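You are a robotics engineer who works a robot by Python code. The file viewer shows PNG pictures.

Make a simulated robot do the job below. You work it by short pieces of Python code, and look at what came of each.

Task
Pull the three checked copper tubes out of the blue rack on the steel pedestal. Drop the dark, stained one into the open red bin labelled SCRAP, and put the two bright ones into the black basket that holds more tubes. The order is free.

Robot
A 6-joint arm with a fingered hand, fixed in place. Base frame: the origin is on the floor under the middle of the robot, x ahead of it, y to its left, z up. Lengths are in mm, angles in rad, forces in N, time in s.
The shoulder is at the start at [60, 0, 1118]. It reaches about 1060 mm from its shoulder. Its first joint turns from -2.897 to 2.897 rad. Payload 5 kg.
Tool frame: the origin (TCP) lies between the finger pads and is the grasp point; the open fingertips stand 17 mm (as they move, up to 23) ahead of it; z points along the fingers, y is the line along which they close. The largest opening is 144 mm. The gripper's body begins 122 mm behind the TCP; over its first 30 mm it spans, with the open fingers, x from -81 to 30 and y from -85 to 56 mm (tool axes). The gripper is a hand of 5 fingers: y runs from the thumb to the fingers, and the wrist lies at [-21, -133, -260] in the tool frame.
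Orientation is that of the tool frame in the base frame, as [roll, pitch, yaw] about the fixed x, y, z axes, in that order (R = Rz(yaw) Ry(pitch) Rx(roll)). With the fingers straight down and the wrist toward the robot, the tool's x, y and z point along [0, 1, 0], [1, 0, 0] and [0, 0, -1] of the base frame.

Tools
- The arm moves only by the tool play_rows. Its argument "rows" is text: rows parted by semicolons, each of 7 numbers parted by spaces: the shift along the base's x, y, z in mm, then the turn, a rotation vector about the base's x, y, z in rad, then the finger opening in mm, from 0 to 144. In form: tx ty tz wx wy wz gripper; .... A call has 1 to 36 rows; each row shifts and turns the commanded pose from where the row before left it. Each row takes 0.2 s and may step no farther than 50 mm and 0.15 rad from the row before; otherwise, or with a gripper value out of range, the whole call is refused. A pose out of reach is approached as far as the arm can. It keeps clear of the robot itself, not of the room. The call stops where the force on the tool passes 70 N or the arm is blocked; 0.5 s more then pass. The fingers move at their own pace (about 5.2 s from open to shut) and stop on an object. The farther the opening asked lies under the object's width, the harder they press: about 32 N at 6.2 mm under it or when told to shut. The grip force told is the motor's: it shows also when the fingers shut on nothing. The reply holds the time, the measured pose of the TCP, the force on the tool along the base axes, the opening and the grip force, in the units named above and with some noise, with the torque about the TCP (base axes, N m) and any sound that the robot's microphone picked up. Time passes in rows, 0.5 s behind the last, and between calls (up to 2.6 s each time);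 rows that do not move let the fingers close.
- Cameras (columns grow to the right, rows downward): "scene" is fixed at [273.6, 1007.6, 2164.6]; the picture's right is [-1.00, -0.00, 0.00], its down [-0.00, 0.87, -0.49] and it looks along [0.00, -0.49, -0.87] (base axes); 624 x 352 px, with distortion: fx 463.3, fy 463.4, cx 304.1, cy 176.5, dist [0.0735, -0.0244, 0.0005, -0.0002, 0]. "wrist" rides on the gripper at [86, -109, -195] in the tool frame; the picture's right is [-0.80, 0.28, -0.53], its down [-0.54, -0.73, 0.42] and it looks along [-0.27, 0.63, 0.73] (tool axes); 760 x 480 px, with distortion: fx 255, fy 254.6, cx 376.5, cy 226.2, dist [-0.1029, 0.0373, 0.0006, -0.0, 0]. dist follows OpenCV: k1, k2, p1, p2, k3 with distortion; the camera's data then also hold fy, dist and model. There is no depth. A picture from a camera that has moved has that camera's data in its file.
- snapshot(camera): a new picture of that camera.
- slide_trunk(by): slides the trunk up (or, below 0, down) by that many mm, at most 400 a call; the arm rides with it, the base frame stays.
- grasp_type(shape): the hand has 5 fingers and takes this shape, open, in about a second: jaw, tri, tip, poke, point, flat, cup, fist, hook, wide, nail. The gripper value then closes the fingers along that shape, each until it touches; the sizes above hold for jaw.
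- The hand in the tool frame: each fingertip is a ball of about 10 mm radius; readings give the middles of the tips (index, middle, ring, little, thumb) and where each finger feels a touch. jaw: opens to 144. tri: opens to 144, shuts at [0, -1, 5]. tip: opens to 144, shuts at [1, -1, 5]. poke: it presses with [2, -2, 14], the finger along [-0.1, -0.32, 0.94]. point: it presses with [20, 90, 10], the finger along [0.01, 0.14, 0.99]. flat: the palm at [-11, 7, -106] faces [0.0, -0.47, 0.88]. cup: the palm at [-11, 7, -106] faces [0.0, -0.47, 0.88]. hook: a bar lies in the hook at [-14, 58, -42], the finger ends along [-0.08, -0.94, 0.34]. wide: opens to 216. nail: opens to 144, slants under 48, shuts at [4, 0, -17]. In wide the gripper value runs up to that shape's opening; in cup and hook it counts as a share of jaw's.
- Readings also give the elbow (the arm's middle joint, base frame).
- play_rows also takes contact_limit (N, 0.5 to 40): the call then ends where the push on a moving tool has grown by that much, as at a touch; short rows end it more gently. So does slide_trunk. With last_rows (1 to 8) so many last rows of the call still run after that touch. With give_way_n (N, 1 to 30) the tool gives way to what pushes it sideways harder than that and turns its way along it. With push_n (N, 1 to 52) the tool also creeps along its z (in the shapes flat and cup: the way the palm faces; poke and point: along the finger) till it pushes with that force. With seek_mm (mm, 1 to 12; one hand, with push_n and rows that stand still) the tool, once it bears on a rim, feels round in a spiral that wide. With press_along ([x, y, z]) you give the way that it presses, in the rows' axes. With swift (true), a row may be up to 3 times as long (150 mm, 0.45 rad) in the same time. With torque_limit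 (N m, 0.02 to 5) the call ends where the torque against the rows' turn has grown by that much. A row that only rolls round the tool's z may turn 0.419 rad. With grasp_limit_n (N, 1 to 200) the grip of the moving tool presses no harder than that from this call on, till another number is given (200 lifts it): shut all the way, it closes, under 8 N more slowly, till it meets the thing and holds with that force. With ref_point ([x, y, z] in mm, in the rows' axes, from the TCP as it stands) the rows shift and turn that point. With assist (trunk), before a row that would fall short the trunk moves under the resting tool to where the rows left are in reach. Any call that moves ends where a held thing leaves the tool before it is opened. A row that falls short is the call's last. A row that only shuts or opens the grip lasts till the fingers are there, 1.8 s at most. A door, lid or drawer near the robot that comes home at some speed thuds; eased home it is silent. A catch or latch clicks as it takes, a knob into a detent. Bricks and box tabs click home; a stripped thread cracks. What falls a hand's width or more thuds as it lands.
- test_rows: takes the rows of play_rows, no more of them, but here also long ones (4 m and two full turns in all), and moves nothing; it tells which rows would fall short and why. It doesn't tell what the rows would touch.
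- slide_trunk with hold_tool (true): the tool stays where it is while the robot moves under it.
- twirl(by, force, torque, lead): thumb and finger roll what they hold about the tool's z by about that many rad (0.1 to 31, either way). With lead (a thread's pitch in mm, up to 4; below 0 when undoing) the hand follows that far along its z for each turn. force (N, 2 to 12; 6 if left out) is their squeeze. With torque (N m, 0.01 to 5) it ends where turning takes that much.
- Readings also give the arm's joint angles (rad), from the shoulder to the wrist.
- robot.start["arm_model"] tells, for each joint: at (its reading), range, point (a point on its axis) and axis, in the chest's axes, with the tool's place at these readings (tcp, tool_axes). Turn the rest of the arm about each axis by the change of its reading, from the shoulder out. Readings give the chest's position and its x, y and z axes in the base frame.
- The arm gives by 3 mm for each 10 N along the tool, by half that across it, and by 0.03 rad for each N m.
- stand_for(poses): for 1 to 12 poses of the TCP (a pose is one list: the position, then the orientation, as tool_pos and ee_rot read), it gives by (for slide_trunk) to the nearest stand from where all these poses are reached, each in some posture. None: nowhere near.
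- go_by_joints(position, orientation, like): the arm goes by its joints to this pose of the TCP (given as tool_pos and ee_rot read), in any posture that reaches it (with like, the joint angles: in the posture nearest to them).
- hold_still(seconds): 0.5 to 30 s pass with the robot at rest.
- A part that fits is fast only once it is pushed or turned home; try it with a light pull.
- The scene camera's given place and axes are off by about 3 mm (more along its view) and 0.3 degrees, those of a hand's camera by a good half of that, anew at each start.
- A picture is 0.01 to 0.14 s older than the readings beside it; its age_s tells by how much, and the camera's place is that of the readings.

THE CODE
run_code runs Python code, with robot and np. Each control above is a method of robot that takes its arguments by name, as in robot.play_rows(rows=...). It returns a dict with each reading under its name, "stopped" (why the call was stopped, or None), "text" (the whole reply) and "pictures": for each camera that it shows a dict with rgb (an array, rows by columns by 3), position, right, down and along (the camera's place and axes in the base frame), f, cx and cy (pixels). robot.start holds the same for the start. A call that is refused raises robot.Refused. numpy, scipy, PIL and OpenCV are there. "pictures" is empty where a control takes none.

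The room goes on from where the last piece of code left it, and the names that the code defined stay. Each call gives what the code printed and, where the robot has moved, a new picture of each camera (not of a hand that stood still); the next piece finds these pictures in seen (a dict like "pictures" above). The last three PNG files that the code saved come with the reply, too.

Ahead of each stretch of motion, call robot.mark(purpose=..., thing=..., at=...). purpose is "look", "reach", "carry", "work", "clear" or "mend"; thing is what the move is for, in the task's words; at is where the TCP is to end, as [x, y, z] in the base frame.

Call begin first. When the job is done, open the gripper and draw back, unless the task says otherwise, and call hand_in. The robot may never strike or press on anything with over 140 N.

Request:
begin()

```text
The code runs in /workdir/runs/start0.
t: 0.0
tool_pos: [371.7, 297.7, 1391.1]
ee_rot: [-3.141, 0.002, 1.569]
force: [-0.2, 0.4, 0.6]
moment: [0.04, -0.01, -0.01]
finger_gap: 144.0
finger_force: 0.1
shape: jaw
fingertips: [[8.5, 80.9, 5.2], [-15.7, 82.0, 5.9], [-39.2, 83.4, 0.2], [-61.2, 79.9, -25.2], [-0.1, -82.9, 2.8]]
joint angles: [-0.993, -0.236, 0.0, 1.45, -1.124, 1.868, 0.311]
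elbow: [33.2, -37.4, 1471.9]
trunk travel left (down, up): [-527.0, 63.0]
chest position: [1.2, 1.8, 1118.2]
chest axes: [[1.0, 0.0004, -0.0001], [-0.0004, 1.0, -0.001], [0.0001, 0.001, 1.0]]
at 0 s; pictures: scene, wrist
```

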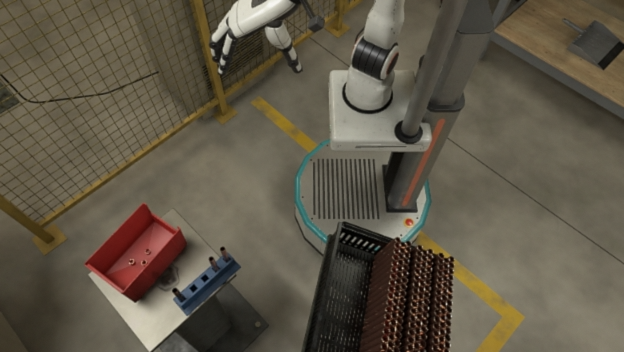

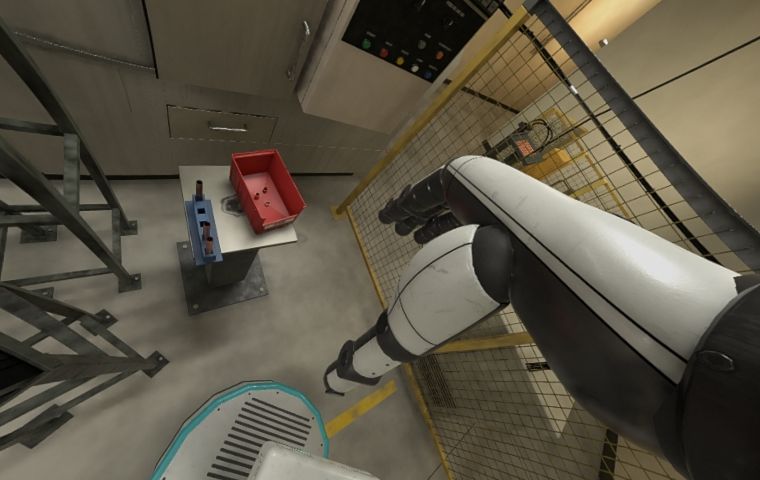

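```python
import cv2, json
from PIL import Image
S=robot.start
print(S.keys())
for k,v in S.items():
    if k not in('pictures',): print(k,v)
for c,p in S['pictures'].items():
    print(c,{k:v for k,v in p.items() if k!='rgb'})
def crop(p,x0,y0,x1,y1,s,name,grid=0):
    im=Image.fromarray(p['rgb'][y0:y1,x0:x1]).resize(((x1-x0)*s,(y1-y0)*s),Image.BICUBIC)
    im.save(name)
crop(S['pictures']['scene'],70,190,270,352,6,'a.png')
crop(S['pictures']['wrist'],160,135,320,295,7,'b.png')
crop(S['pictures']['scene'],280,200,480,352,6,'c.png')
```

```text
dict_keys(['stopped', 'text', 't', 'tool_pos', 'ee_rot', 'force', 'moment', 'finger_gap', 'finger_force', 'shape', 'fingertips', 'joint angles', 'elbow', 'trunk travel left (down, up)', 'chest position', 'chest axes', 'pictures', 'arm_model'])
stopped None
text t: 0.0
tool_pos: [371.7, 297.7, 1391.1]
ee_rot: [-3.141, 0.002, 1.569]
force: [-0.2, 0.4, 0.6]
moment: [0.04, -0.01, -0.01]
finger_gap: 144.0
finger_force: 0.1
shape: jaw
fingertips: [[8.5, 80.9, 5.2], [-15.7, 82.0, 5.9], [-39.2, 83.4, 0.2], [-61.2, 79.9, -25.2], [-0.1, -82.9, 2.8]]
joint angles: [-0.993, -0.236, 0.0, 1.45, -1.124, 1.868, 0.311]
elbow: [33.2, -37.4, 1471.9]
trunk travel left (down, up): [-527.0, 63.0]
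chest position: [1.2, 1.8, 1118.2]
chest axes: [[1.0, 0.0004, -0.0001], [-0.0004, 1.0, -0.001], [0.0001, 0.001, 1.0]]
t 0.0
tool_pos [371.7, 297.7, 1391.1]
ee_rot [-3.141, 0.002, 1.569]
force [-0.2, 0.4, 0.6]
moment [0.04, -0.01, -0.01]
finger_gap 144.0
finger_force 0.1
shape jaw
fingertips [[8.5, 80.9, 5.2], [-15.7, 82.0, 5.9], [-39.2, 83.4, 0.2], [-61.2, 79.9, -25.2], [-0.1, -82.9, 2.8]]
joint angles [-0.993, -0.236, 0.0, 1.45, -1.124, 1.868, 0.311]
elbow [33.2, -37.4, 1471.9]
trunk travel left (down, up) [-527.0, 63.0]
chest position [1.2, 1.8, 1118.2]
chest axes [[1.0, 0.0004, -0.0001], [-0.0004, 1.0, -0.001], [0.0001, 0.001, 1.0]]
arm_model {'at': [-0.99397, -0.23492, 0.0, 1.45089, -1.12347, 1.86785, 0.30997], 'range': [[-2.86234, 2.86234], [-1.46608, 2.05949], [0.0, 0.0], [0.03491, 2.56563], [-2.86234, 2.86234], [-2.86234, 2.86234], [-3.00197, 3.00197]], 'point': [[59.9, -0.9, -171.4], [59.9, -1.1, 0.2], [46.4, -21.9, 103.4], [35.7, -38.5, 353.3], [95.4, 53.2, 435.7], [238.1, 272.3, 532.9], [280.2, 272.4, 477.0]], 'axis': [[0.0001, 0.001, -1.0], [-0.8382, 0.5454, 0.0005], [0.0, 0.0, 0.0], [-0.8382, 0.5454, 0.0005], [0.5114, 0.7856, 0.3482], [0.0898, 0.8253, -0.5575], [0.6019, 0.0011, -0.7986]], 'slides': [False, False, False, False, False, False, False], 'tcp': [371.5, 294.0, 272.7], 'tool_axes': [[-0.0004, 1.0, 0.0011], [1.0, 0.0004, 0.0001], [0.0001, 0.0011, -1.0]]}
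scene {'position': array([ 273.6, 1007.6, 2164.6]), 'right': array([-1.e+00, -6.e-04,  0.e+00]), 'down': array([-6.000e-04,  8.733e-01, -4.872e-01]), 'along': array([ 3.000e-04, -4.872e-01, -8.733e-01]), 'f': 463.3, 'cx': 304.1, 'cy': 176.5, 'fy': 463.4, 'dist': array([ 0.0735, -0.0244,  0.0005, -0.0002,  0.    ]), 'model': 'radial', 'age_s': 0.033}
wrist {'position': array([ 263.3,  383.1, 1584.3]), 'right': array([ 0.2858, -0.7956,  0.5341]), 'down': array([-0.7249, -0.5441, -0.4225]), 'along': array([ 0.6268, -0.2664, -0.7322]), 'f': 255.0, 'cx': 376.5, 'cy': 226.2, 'fy': 254.6, 'dist': array([-0.1029,  0.0373,  0.0006, -0.    ,  0.    ]), 'model': 'radial', 'age_s': 0.034}
at 0 s; pictures: a.png, b.png, c.png
```

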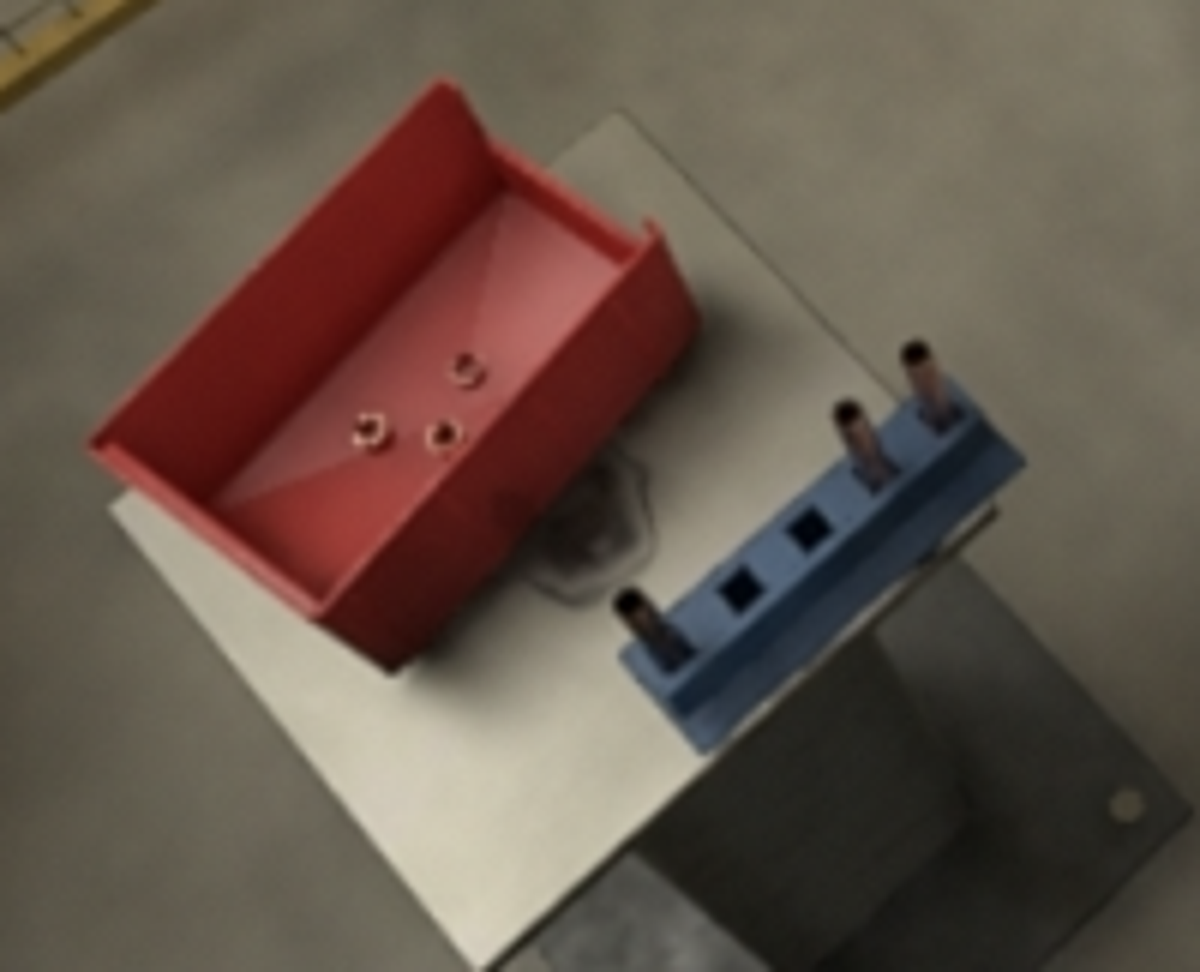

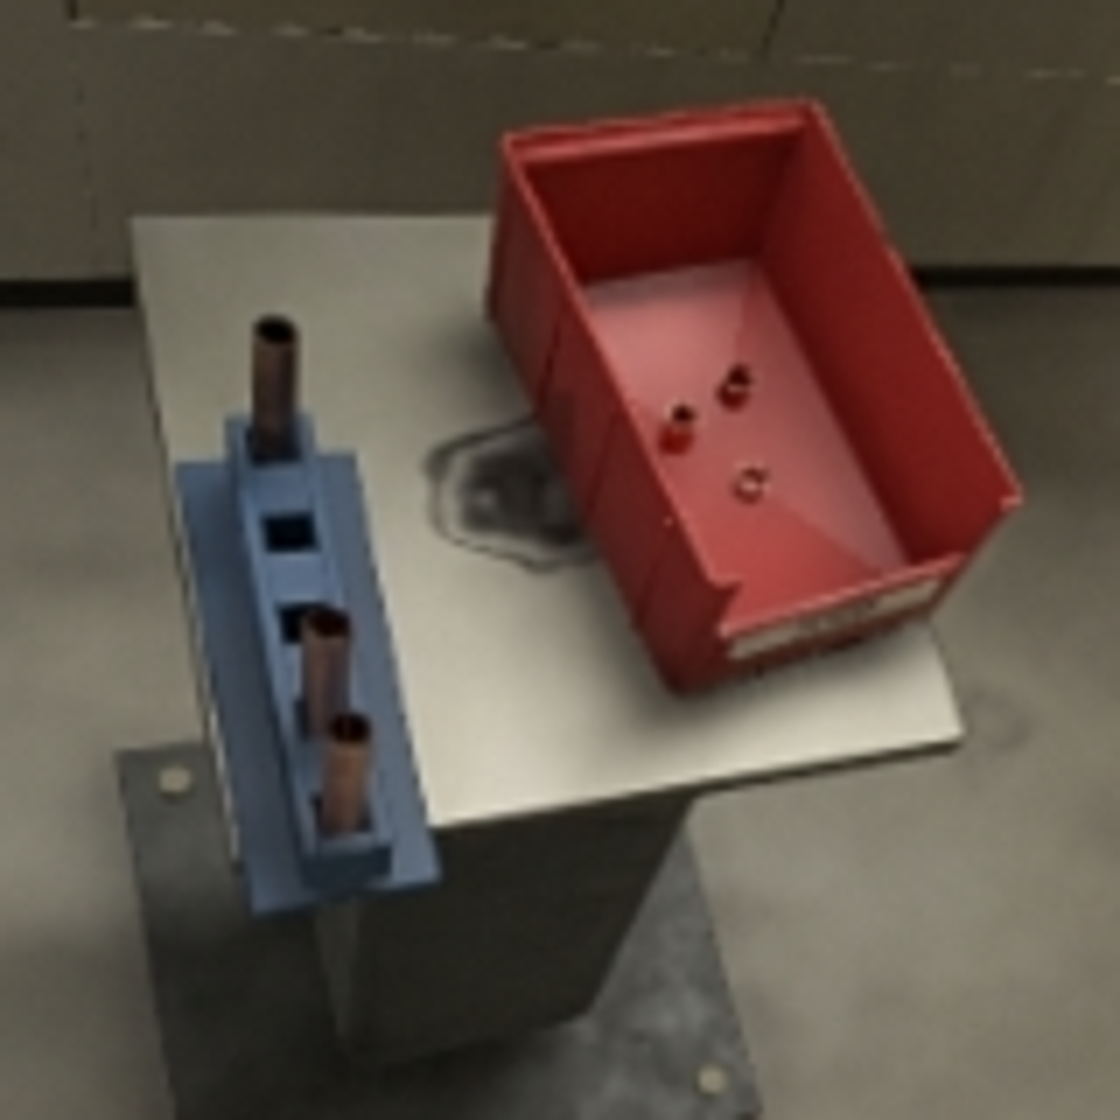

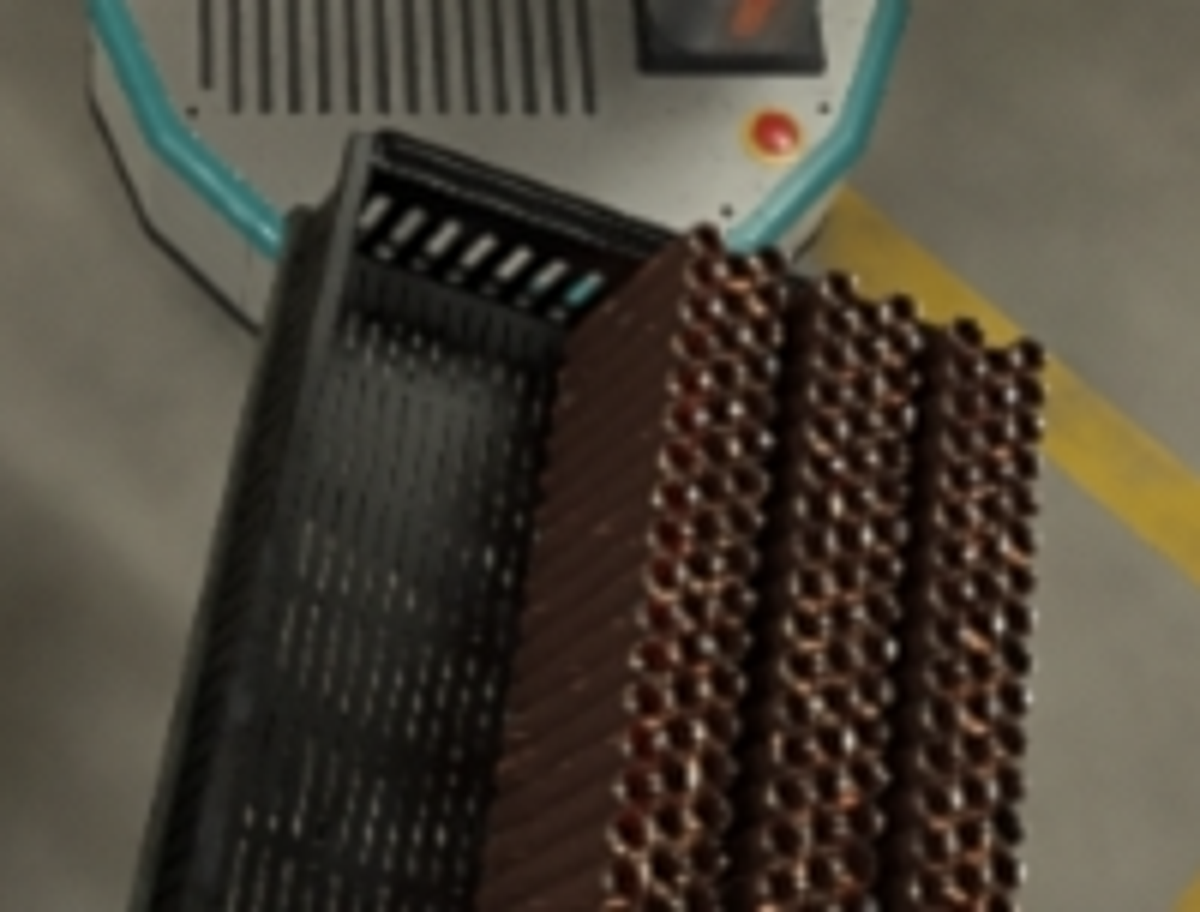

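```python
def K(p): return np.array([[p['f'],0,p['cx']],[0,p.get('fy',p['f']),p['cy']],[0,0,1.]])
def Rc(p): return np.array([p['right'],p['down'],p['along']]).T
def ray(p,u,v):
    x=cv2.undistortPointsIter(np.array([[[u,v]]],float),K(p),np.array(p['dist'],float),None,None,(3,100,1e-9))[0,0]
    d=Rc(p)@np.array([x[0],x[1],1.]);return np.array(p['position'],float),d/np.linalg.norm(d)
def proj(p,P):
    P=np.atleast_2d(np.array(P,float));Q=(P-p['position'])@Rc(p)
    return cv2.projectPoints(Q,np.zeros(3),np.zeros(3),K(p),np.array(p['dist'],float))[0][:,0]
def tri(rs):
    A=np.zeros((3,3));b=np.zeros(3)
    for o,d in rs:
        M=np.eye(3)-np.outer(d,d);A+=M;b+=M@o
    P=np.linalg.solve(A,b)
    return P,[round(float(np.linalg.norm(np.cross(P-o,d))),1) for o,d in rs]
def atz(p,u,v,z):
    o,d=ray(p,u,v);return o+d*(z-o[2])/d[2]
np.set_printoptions(precision=3,suppress=True)
sc0=S['pictures']['scene'];w0=S['pictures']['wrist']
fa=lambda x,y:(70+(x+.5)/6-.5,190+(y+.5)/6-.5)
fb=lambda x,y:(160+(x+.5)/7-.5,135+(y+.5)/7-.5)
pairs={'dark':((630,602),(274,329)),'mid':((847,412),(326,622)),'near':((915,353),(348,727)),
'hole2':((740,590),(289,532)),'ped far left':((480,972),(132,217)),'ped near right':((618,110),(962,737)),
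'bin far left':((318,612),(506,137)),'bin far right':((92,445),(812,101)),'bin near right':((445,80),(1018,497)),'bin near left':((655,225),(715,583)),
'ring1':((370,430),(738,378)),'ring2':((443,435),(682,415)),'ring3':((466,369),(752,482)),
'rack base far left':((705,752),(178,464)),'rack base near left':((1026,462),(253,912)),'racktop far right':((620,655),(310,416)),'racktop far left':((668,700),(226,419))}
for k,(a,b) in pairs.items():
    print(k,*tri([ray(sc0,*fa(*a)),ray(w0,*fb(*b))]))
def avg(cam,n=8):
    ps=[robot.snapshot(camera=cam)['pictures'][cam] for i in range(n)]
    p=dict(ps[-1]);p['rgbf']=np.mean([q['rgb'].astype(float) for q in ps],0);p['rgb']=p['rgbf'].round().astype(np.uint8)
    for k in('position','right','down','along'): p[k]=np.mean([q[k] for q in ps],0)
    return p
scA=avg('scene',4);wA=avg('wrist',4)
def gam(p,g=0.6): 
    q=dict(p);q['rgb']=(255*(p.get('rgbf',p['rgb'])/255.)**g).astype(np.uint8);return q
crop(gam(wA),0,0,380,480,3,'a.png')
crop(gam(scA),0,0,624,352,2,'b.png')
crop(gam(scA,0.5),280,200,480,352,6,'c.png')
```

```text
dark [626.563 656.025 897.754] [1.0, 1.0]
mid [537.39  566.764 897.076] [1.4, 1.4]
near [508.427 536.878 895.314] [1.4, 1.4]
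hole2 [598.185 626.06  808.515] [1.8, 1.8]
ped far left [710.214 790.88  758.151] [0.9, 0.9]
ped near right [711.967 341.819 754.149] [1.3, 1.3]
bin far left [769.705 656.487 889.106] [0.3, 0.3]
bin far right [890.95  575.802 886.9  ] [0.4, 0.4]
bin near right [761.449 385.824 885.349] [0.3, 0.3]
bin near left [642.722 467.345 886.03 ] [2.5, 2.5]
ring1 [803.374 534.398 781.22 ] [1.0, 1.0]
ring2 [762.053 540.882 790.346] [1.8, 1.8]
ring3 [764.062 498.142 769.41 ] [1.7, 1.7]
rack base far left [616.371 692.868 765.26 ] [1.1, 1.1]
rack base near left [470.211 546.977 762.293] [1.5, 1.5]
racktop far right [652.312 655.997 802.695] [2.9, 2.9]
racktop far left [627.07  677.756 806.259] [1.1, 1.1]
at 0 s; pictures: a.png, b.png, c.png
```

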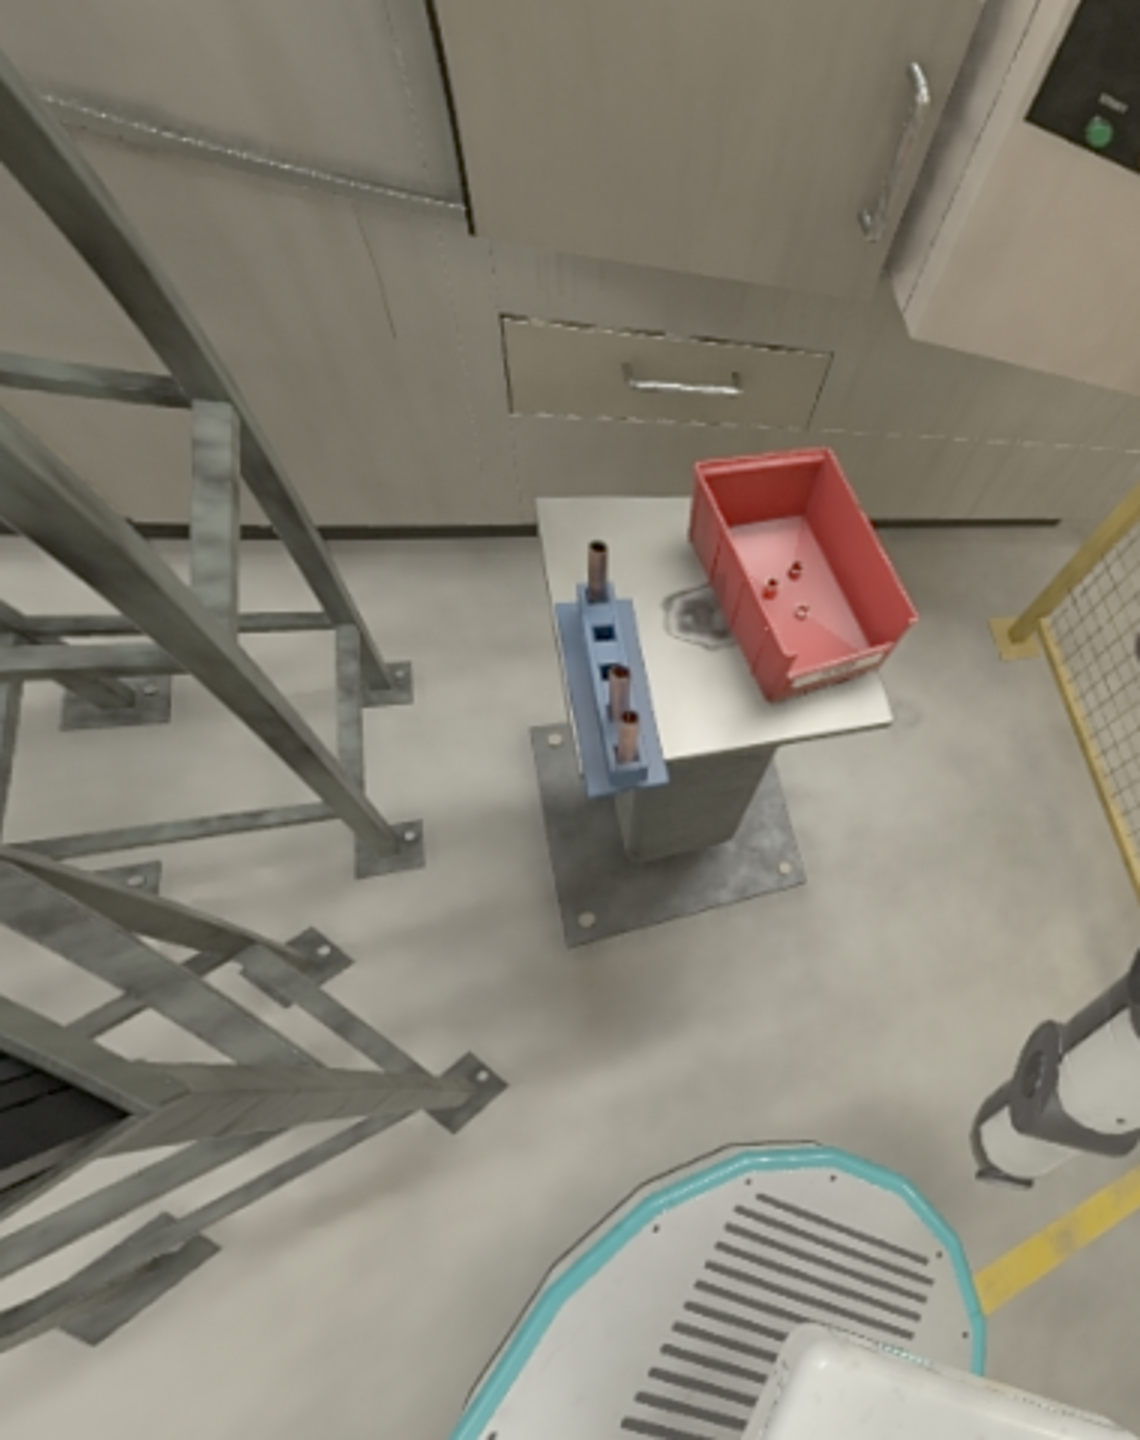

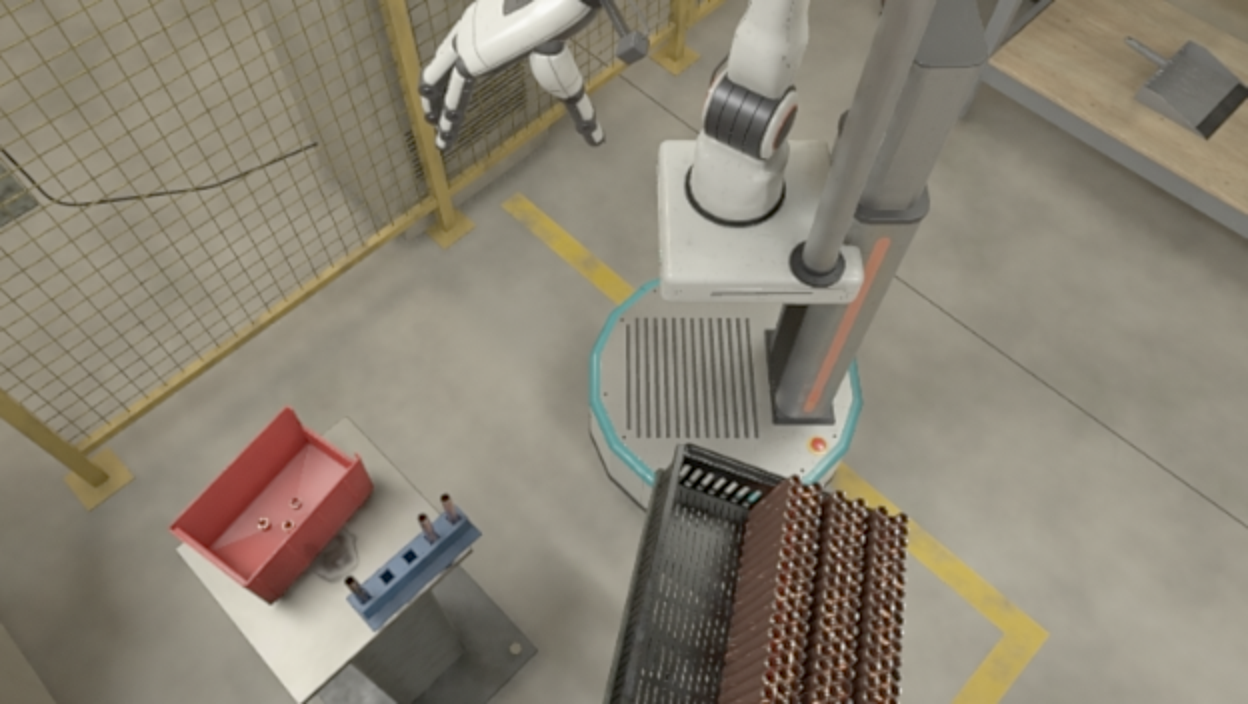

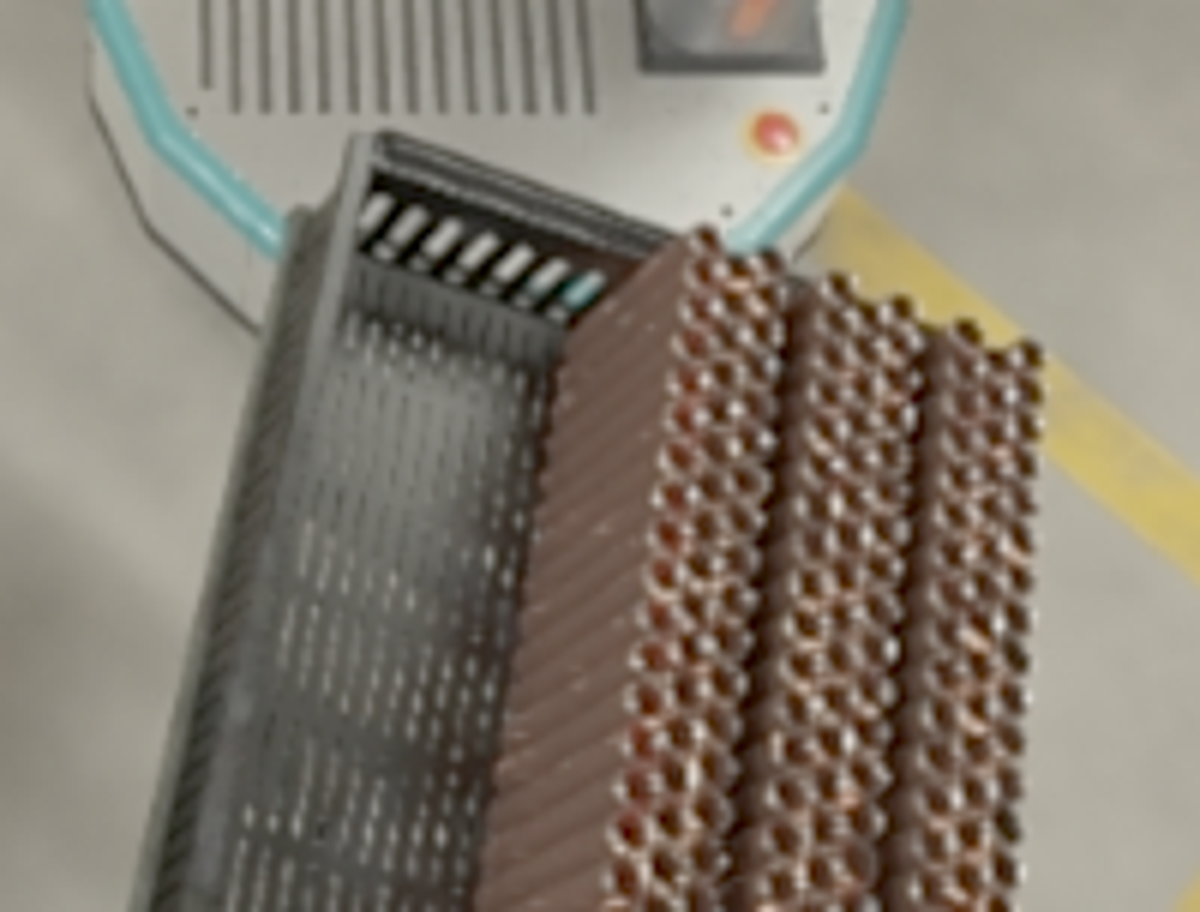

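```python
f3=lambda x,y:((x+.5)/3-.5,(y+.5)/3-.5)
for n,(x,y) in {'foot1':(380,685),'foot2':(388,850),'foot3':(120,700),'foot4':(110,890),'foot5':(310,965),'foot6':(462,1090),'foot7':(140,1275),'wall1':(350,538),'wall2':(1050,524),'fence':(1018,638)}.items():
    print(n,atz(wA,*f3(x,y),0))
# posts: directions at the image edge
for n,(x,y) in {'post1top':(0,100),'post2top':(0,450),'bask corner':(185,1095),'b2':(0,848),'b3':(130,1112),'b4':(0,1055),'b5':(0,1220)}.items():
    o,d=ray(wA,*f3(x,y));print(n,d,[ (o+d*(z-o[2])/d[2]).round() for z in (700,900,1100,1300)])
fc=lambda x,y:(280+(x+.5)/6-.5,200+(y+.5)/6-.5)
for n,(x,y) in {'rim corner':(362,135),'frame corner':(292,212),'floor corner':(345,300),'tube base':(560,350),'tube top':(705,240),'tube top last':(1028,355),'rim low':(190,900),'tube base low':(478,900),'tube top low':(625,880)}.items():
    print(n,[atz(scA,*fc(x,y),z).round() for z in (700,800,900,1000,1100)])
print(tri([ray(wA,*f3(185,1095)),ray(scA,*fc(292,212))]))
for n,(x,y) in {'grey':(632,852),'g2':(540,940),'g3':(760,968)}.items():
    print(n,[atz(scA,*fa(x,y),z).round() for z in (700,800,900,1000,1100,1200,1300)])
crop(gam(wA,0.5),0,260,200,480,5,'a.png')
crop(gam(scA,0.5),130,290,290,352,7,'b.png')
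```

```text
foot1 [ 655.154 1076.106    0.   ]
foot2 [441.011 876.458   0.   ]
foot3 [ 482.348 1268.89     0.   ]
foot4 [ 277.437 1070.025    0.   ]
foot5 [270.213 835.234   0.   ]
foot6 [199.547 562.088   0.   ]
foot7 [-34.826 701.817   0.   ]
wall1 [ 851.7   1302.303    0.   ]
wall2 [1944.485  223.528   -0.   ]
fence [1518.594  143.048   -0.   ]
post1top [ 0.39   0.682 -0.619] [array([ 820., 1358.,  700.]), array([ 694., 1138.,  900.]), array([ 568.,  917., 1100.]), array([ 442.,  697., 1300.])]
post2top [ 0.225  0.603 -0.765] [array([ 524., 1081.,  700.]), array([465., 923., 900.]), array([ 406.,  765., 1100.]), array([ 347.,  607., 1300.])]
bask corner [-0.093  0.265 -0.96 ] [array([177., 627., 700.]), array([197., 572., 900.]), array([ 216.,  517., 1100.]), array([ 236.,  461., 1300.])]
b2 [ 0.014  0.449 -0.893] [array([277., 827., 700.]), array([274., 727., 900.]), array([ 271.,  626., 1100.]), array([ 268.,  526., 1300.])]
b3 [-0.107  0.279 -0.954] [array([164., 642., 700.]), array([186., 583., 900.]), array([ 209.,  525., 1100.]), array([ 231.,  466., 1300.])]
b4 [-0.089  0.353 -0.932] [array([179., 718., 700.]), array([198., 642., 900.]), array([ 217.,  566., 1100.]), array([ 236.,  491., 1300.])]
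b5 [-0.162  0.275 -0.948] [array([112., 639., 700.]), array([147., 581., 900.]), array([ 181.,  523., 1100.]), array([ 215.,  465., 1300.])]
rim corner [array([151., 369., 700.]), array([160., 413., 800.]), array([168., 456., 900.]), array([ 176.,  500., 1000.]), array([ 185.,  544., 1100.])]
frame corner [array([192., 416., 700.]), array([198., 457., 800.]), array([203., 497., 900.]), array([ 209.,  537., 1000.]), array([ 215.,  578., 1100.])]
floor corner [array([164., 468., 700.]), array([172., 505., 800.]), array([179., 542., 900.]), array([ 187.,  579., 1000.]), array([ 194.,  616., 1100.])]
tube base [array([ 48., 497., 700.]), array([ 63., 531., 800.]), array([ 79., 566., 900.]), array([  94.,  601., 1000.]), array([ 109.,  636., 1100.])]
tube top [array([-38., 432., 700.]), array([-16., 472., 800.]), array([  5., 511., 900.]), array([  26.,  550., 1000.]), array([  47.,  589., 1100.])]
tube top last [array([-206.,  498.,  700.]), array([-173.,  533.,  800.]), array([-140.,  567.,  900.]), array([-108.,  602., 1000.]), array([ -75.,  637., 1100.])]
rim low [array([252., 779., 700.]), array([254., 795., 800.]), array([255., 810., 900.]), array([ 257.,  826., 1000.]), array([ 258.,  842., 1100.])]
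tube base low [array([110., 779., 700.]), array([121., 794., 800.]), array([132., 810., 900.]), array([ 143.,  826., 1000.]), array([ 155.,  841., 1100.])]
tube top low [array([ 37., 769., 700.]), array([ 53., 785., 800.]), array([ 69., 801., 900.]), array([  85.,  818., 1000.]), array([ 101.,  834., 1100.])]
(array([ 208.539,  541.431, 1010.111]), [1.0, 1.0])
grey [array([663., 726., 700.]), array([637., 745., 800.]), array([610., 765., 900.]), array([ 584.,  784., 1000.]), array([ 557.,  803., 1100.]), array([ 530.,  822., 1200.]), array([ 504.,  842., 1300.])]
g2 [array([702., 767., 700.]), array([673., 784., 800.]), array([644., 800., 900.]), array([ 615.,  816., 1000.]), array([ 585.,  833., 1100.]), array([ 556.,  849., 1200.]), array([ 527.,  866., 1300.])]
g3 [array([593., 781., 700.]), array([571., 797., 800.]), array([549., 812., 900.]), array([ 527.,  828., 1000.]), array([ 506.,  843., 1100.]), array([ 484.,  859., 1200.]), array([ 462.,  874., 1300.])]
at 0 s; pictures: a.png, b.png
```

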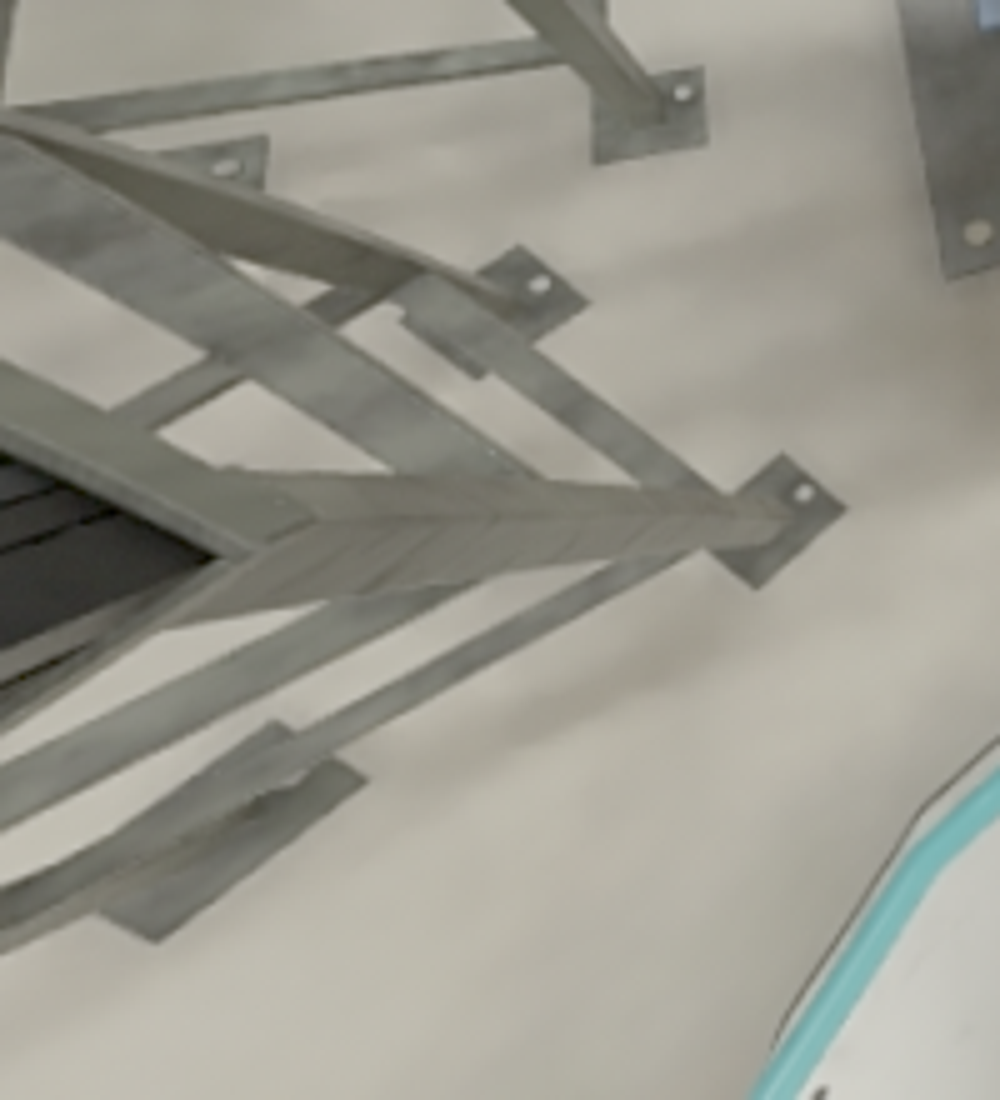

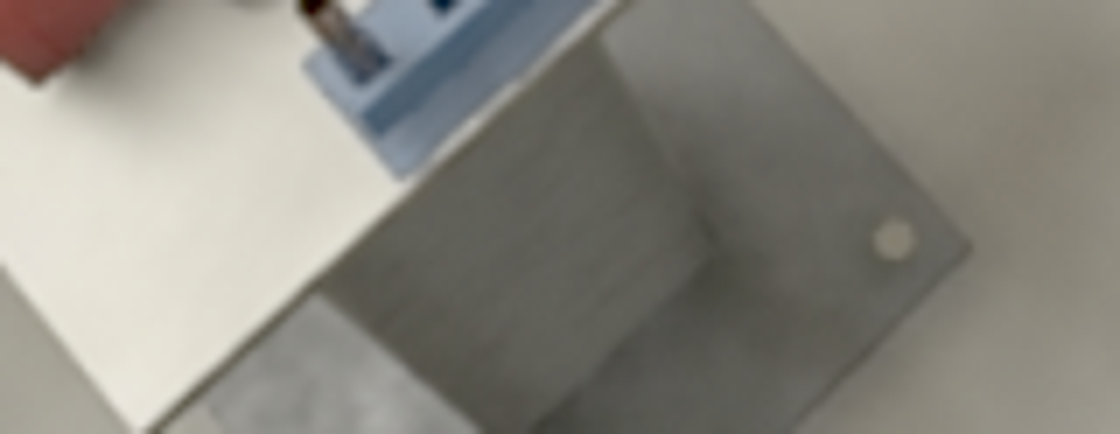

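```python
from scipy.spatial.transform import Rotation as Rot, RotationSpline
from scipy.optimize import least_squares
from scipy.interpolate import PchipInterpolator, CubicSpline
AM=S['arm_model']
def FK(q,chest=np.array(S['chest position'])):
    R=np.eye(3);t=np.zeros(3);pts=[]
    for i in range(7):
        p=np.array(AM['point'][i]);a=np.array(AM['axis'][i]);pts.append(R@p+t+chest)
        if np.linalg.norm(a)<.1: continue
        Ri=Rot.from_rotvec(a/np.linalg.norm(a)*(q[i]-AM['at'][i])).as_matrix()
        t=R@(p-Ri@p)+t;R=R@Ri
    return R@np.array(AM['tcp'])+t+chest,R@np.array(AM['tool_axes']).T,np.array(pts)
def IK(P,R,q0):
    idx=[0,1,3,4,5,6];rg=np.array(AM['range'])[idx]
    def f(x):
        q=np.zeros(7);q[idx]=x;p,r,_=FK(q)
        return np.r_[p-P,300*Rot.from_matrix(r@R.T).as_rotvec()]
    s=least_squares(f,np.clip(np.array(q0)[idx],rg[:,0]+1e-4,rg[:,1]-1e-4),bounds=(rg[:,0],rg[:,1]))
    q=np.zeros(7);q[idx]=s.x;return q,np.linalg.norm(s.fun)
def ori(yaw,pitch=0,roll=0):
    # yaw: heading of tool y (deg); pitch: fingers swing toward +y; roll: fingers swing toward +x
    a=np.radians(yaw);y=np.array([np.cos(a),np.sin(a),0]);z=np.array([0,0,-1.]);R=np.array([np.cross(y,z),y,z]).T
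    return R@Rot.from_rotvec([0,np.radians(roll),0]).as_matrix()@Rot.from_rotvec([-np.radians(pitch),0,0]).as_matrix()
last=S
def pose(r=None):
    r=r or last
    return np.array(r['tool_pos'],float),Rot.from_euler('xyz',r['ee_rot']).as_matrix()
def plan(wps,g0,step=42,astep=0.125,blend=0.35,start=None,nmin=2,ramp=2.0):
    # wps: (P,R,grip); corners are rounded, speed eases in and out
    P0,R0=start or pose()
    Ps=[P0]+[np.array(w[0],float) for w in wps];Rs=[R0]+[w[1] for w in wps];G=[g0]+[w[2] for w in wps]
    V=np.array([np.r_[p,Rot.from_matrix(r@R0.T).as_rotvec(),g] for p,r,g in zip(Ps,Rs,G)])
    L=[max(np.linalg.norm(V[i+1,:3]-V[i,:3])/step,np.linalg.norm(V[i+1,3:6]-V[i,3:6])/astep,1e-3) for i in range(len(V)-1)]
    D=[V[0]];u=np.linspace(0,1,40)[1:,None]
    for i in range(1,len(V)):
        if i<len(V)-1:
            b=blend*min(L[i-1],L[i]);A=V[i]+(V[i-1]-V[i])*b/L[i-1];B=V[i]+(V[i+1]-V[i])*b/L[i]
            D+=list(D[-1]+(A-D[-1])*u);D+=list((1-u)**2*A+2*u*(1-u)*V[i]+u**2*B)
        else: D+=list(D[-1]+(V[i]-D[-1])*u)
    D=np.array(D);d=np.diff(D,axis=0)
    s=np.r_[0,np.cumsum(np.maximum(np.maximum(np.linalg.norm(d[:,:3],axis=1)/step,np.linalg.norm(d[:,3:6],axis=1)/astep),1e-9))]
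    n=nmin
    while True:
        k=np.arange(n)+.5;w=np.minimum(1,np.minimum(k,n-k)/ramp)
        if w.sum()>=s[-1]:break
        n+=1
    ss=np.r_[0,np.cumsum(w)]/w.sum()*s[-1]
    X=np.array([np.interp(ss,s,D[:,j]) for j in range(7)]).T
    ps=[(x[:3],Rot.from_rotvec(x[3:6]).as_matrix()@R0,x[6]) for x in X]
    rows=[np.r_[b[0]-a[0],Rot.from_matrix(b[1]@a[1].T).as_rotvec(),b[2]] for a,b in zip(ps[:-1],ps[1:])]
    return rows,ps
def txt(rows): return ';'.join('%.2f %.2f %.2f %.4f %.4f %.4f %.1f'%tuple(r) for r in rows)
def check(ps,every=2):
    q=np.array(last['joint angles'])
    for i,(P,R,g) in enumerate(ps):
        q,e=IK(P,R,q)
        if i%every==0 or i==len(ps)-1 or e>1: 
            pts=FK(q)[2];print(i,P.round(),'q',q.round(2),'err %.1f'%e,'elb',pts[3].round(),'wr',pts[5].round(),'g %.0f'%g)
def play(rows,**k):
    global last
    last=robot.play_rows(rows=txt(rows),**k);print(last['text']);return last
print(ori(50,20)[:,2],ori(50,0,20)[:,2],ori(50)[:,0])
for n,P,R in [('dark',[626,656,875],ori(50)),('darkup',[626,656,1030],ori(50)),('bin',[710,500,870],ori(56,35)),('mid',[537,567,875],ori(115)),('near',[508,537,875],ori(76)),('basket',[130,700,1130],ori(76,0,-20)),('basket up',[150,700,1300],ori(76))]:
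    q,e=IK(np.array(P,float),R,S['joint angles']);print(n,q,round(e,1))
rows,ps=plan([([615,643,965],ori(50),60)],144);check(ps)
print(robot.test_rows(rows=txt(rows))['text'])
```

```text
[ 0.22   0.262 -0.94 ] [-0.262  0.22  -0.94 ] [-0.766  0.643  0.   ]
dark [-0.828  1.11   0.     0.816 -0.122  0.663 -0.248] 0.0
darkup [-0.828  1.013  0.     0.611 -0.239  1.02  -0.331] 0.0
bin [-0.482  0.913  0.     1.559 -0.559 -0.82   0.686] 0.0
mid [-0.689  1.034  0.     0.955  0.358  1.285 -1.998] 0.0
near [-0.745  0.681  0.     1.588  0.717  0.526 -1.416] 0.0
basket [-1.622  0.413  0.     1.363 -0.878  1.027  0.179] 0.0
basket up [-1.435  0.423  0.     0.909 -0.462  1.38  -0.277] 0.0
0 [ 372.  298. 1391.] q [-1.   -0.23  0.    1.44 -1.13  1.88  0.31] err 0.0 elb [  38.  -35. 1472.] wr [ 238.  277. 1651.] g 144
2 [ 388.  321. 1363.] q [-0.98 -0.2   0.    1.5  -1.04  1.74  0.35] err 0.0 elb [  43.  -27. 1473.] wr [ 256.  292. 1623.] g 138
4 [ 420.  367. 1306.] q [-0.95 -0.12  0.    1.56 -0.89  1.48  0.4 ] err 0.0 elb [  58.   -3. 1474.] wr [ 293.  323. 1566.] g 127
6 [ 453.  413. 1249.] q [-0.92 -0.01  0.    1.59 -0.76  1.25  0.4 ] err 0.0 elb [  82.   28. 1473.] wr [ 331.  355. 1509.] g 116
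8 [ 485.  459. 1192.] q [-0.89  0.13  0.    1.57 -0.65  1.05  0.36] err 0.0 elb [ 113.   66. 1464.] wr [ 371.  387. 1453.] g 105
10 [ 518.  505. 1135.] q [-0.87  0.29  0.    1.5  -0.54  0.89  0.27] err 0.0 elb [ 150.  107. 1446.] wr [ 413.  420. 1396.] g 94
12 [ 550.  551. 1079.] q [-0.85  0.47  0.    1.38 -0.41  0.77  0.14] err 0.0 elb [ 190.  149. 1415.] wr [ 456.  454. 1339.] g 82
14 [ 583.  597. 1022.] q [-0.84  0.69  0.    1.19 -0.27  0.73 -0.05] err 0.0 elb [ 231.  190. 1367.] wr [ 500.  490. 1282.] g 71
16 [611. 637. 972.] q [-0.83  0.91  0.    0.94 -0.17  0.76 -0.24] err 0.0 elb [ 266.  224. 1306.] wr [ 540.  522. 1232.] g 61
17 [615. 643. 965.] q [-0.83  0.94  0.    0.89 -0.16  0.77 -0.27] err 0.0 elb [ 271.  228. 1295.] wr [ 546.  527. 1225.] g 60
every row is in reach
fingertips at the last pose, as now bent (base frame): [[660.0, 708.0, 959.0], [680.0, 693.0, 958.0], [698.0, 679.0, 964.0], [713.0, 663.0, 990.0], [561.0, 577.0, 961.0]]
at 0 s; pictures: scene, wrist
```

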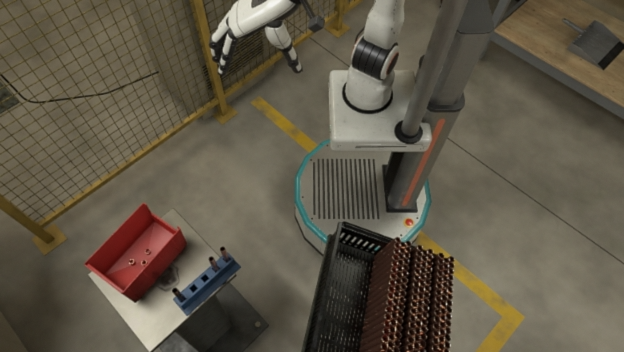

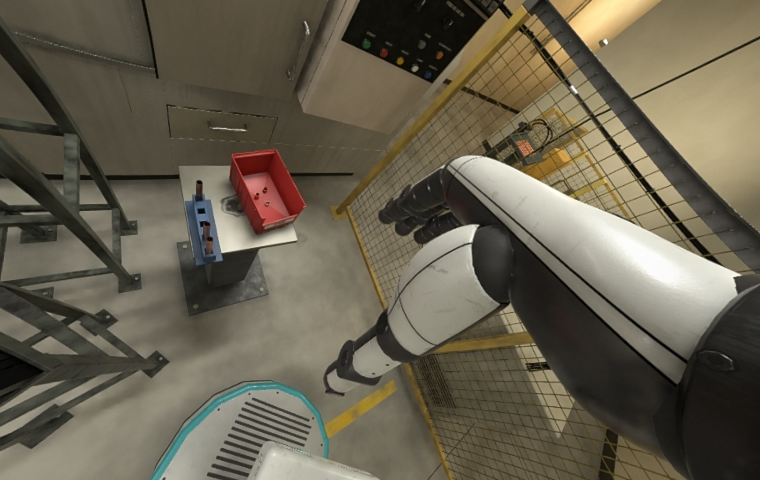

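```python
robot.mark(purpose='reach',thing='dark, stained copper tube',at=[626,656,875])
last=robot.grasp_type(shape='tri');print(last['text'])
rows,ps=plan([([618,646,965],ori(52),52)],144)
for i,r in enumerate(rows): r[6]=max(52,144-7*(i+1))
r1=play(rows)
```

```text
t: 0.9
tool_pos: [371.6, 296.7, 1388.6]
ee_rot: [-3.141, 0.002, 1.569]
force: [-0.1, 0.5, -0.4]
moment: [0.0, -0.01, -0.04]
finger_gap: 142.2
finger_force: 0.0
shape: tri
fingertips: [[11.5, 81.1, 4.0], [-12.7, 81.3, 5.9], [-35.7, -10.0, -76.3], [-52.2, -12.5, -80.3], [-0.1, -82.9, 2.8]]
joint angles: [-0.993, -0.234, 0.0, 1.45, -1.126, 1.869, 0.309]
elbow: [33.2, -37.4, 1471.9]
trunk travel left (down, up): [-527.0, 63.0]
chest position: [1.2, 1.8, 1118.2]
chest axes: [[1.0, 0.0, 0.0], [0.0, 1.0, -0.001], [0.0, 0.001, 1.0]]
t: 5.5
tool_pos: [618.0, 646.5, 967.3]
ee_rot: [3.142, -0.005, 2.474]
force: [-0.1, -0.5, 0.1]
moment: [0.02, -0.04, 0.02]
finger_gap: 50.5
finger_force: 0.1
shape: tri
fingertips: [[11.3, 36.0, 6.0], [-12.8, 36.3, 5.6], [-34.3, -9.4, -78.7], [-52.5, -10.4, -87.5], [0.2, -37.2, 3.7]]
joint angles: [-0.819, 0.956, 0.0, 0.857, -0.119, 0.796, -0.342]
elbow: [274.7, 226.6, 1290.1]
joints allow a turn about the tool's z of: [0.873, -0.524]
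trunk travel left (down, up): [-527.0, 63.0]
chest position: [2.6, 2.1, 1117.6]
chest axes: [[1.0, 0.0, -0.0012], [0.0, 1.0, -0.0021], [0.0012, 0.0021, 1.0]]
at 5 s; pictures: scene, wrist
```

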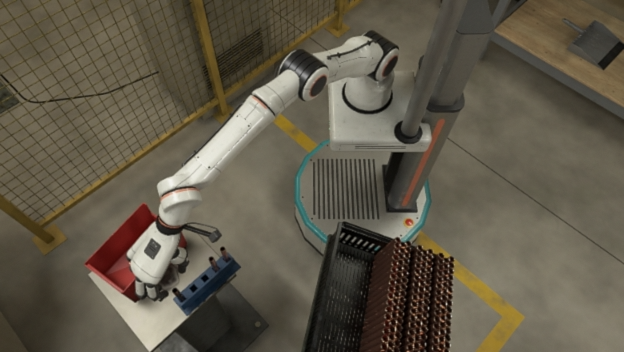

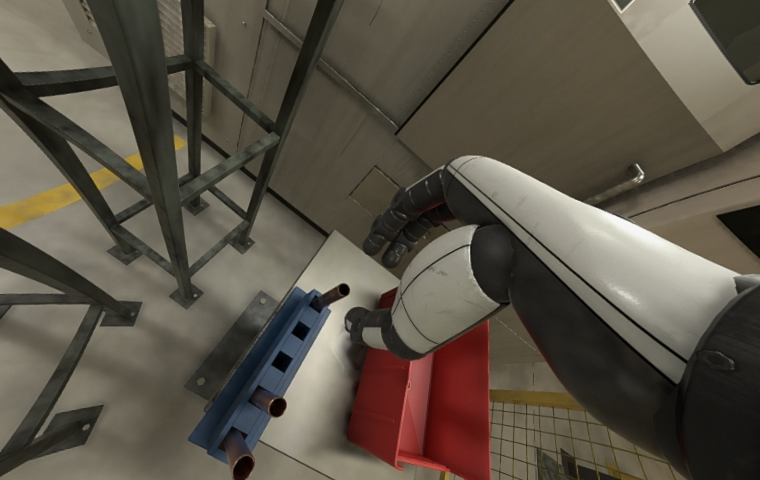

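```python
w1=avg('wrist',3)
crop(gam(w1,0.7),285,265,375,335,12,'a.png')
crop(gam(w1,0.7),205,375,305,480,10,'b.png')
T={'dark':np.array([626.6,656,897.7]),'mid':np.array([537.4,566.8,897.1]),'near':np.array([508.4,536.9,895.3])}
for k,v in T.items(): print(k,proj(w1,v))
print({k:v for k,v in w1.items() if 'rgb' not in k})
```

```text
dark [[344.197 287.944]]
mid [[278.805 403.42 ]]
near [[246.318 461.388]]
{'position': array([ 484.5,  613.9, 1162.2]), 'right': array([ 0.804, -0.272,  0.529]), 'down': array([-0.024, -0.904, -0.427]), 'along': array([ 0.595,  0.33 , -0.733]), 'f': 255.0, 'cx': 376.5, 'cy': 226.2, 'fy': 254.6, 'dist': array([-0.103,  0.037,  0.001, -0.   ,  0.   ]), 'model': 'radial', 'age_s': 0.031}
at 5 s; pictures: a.png, b.png
```

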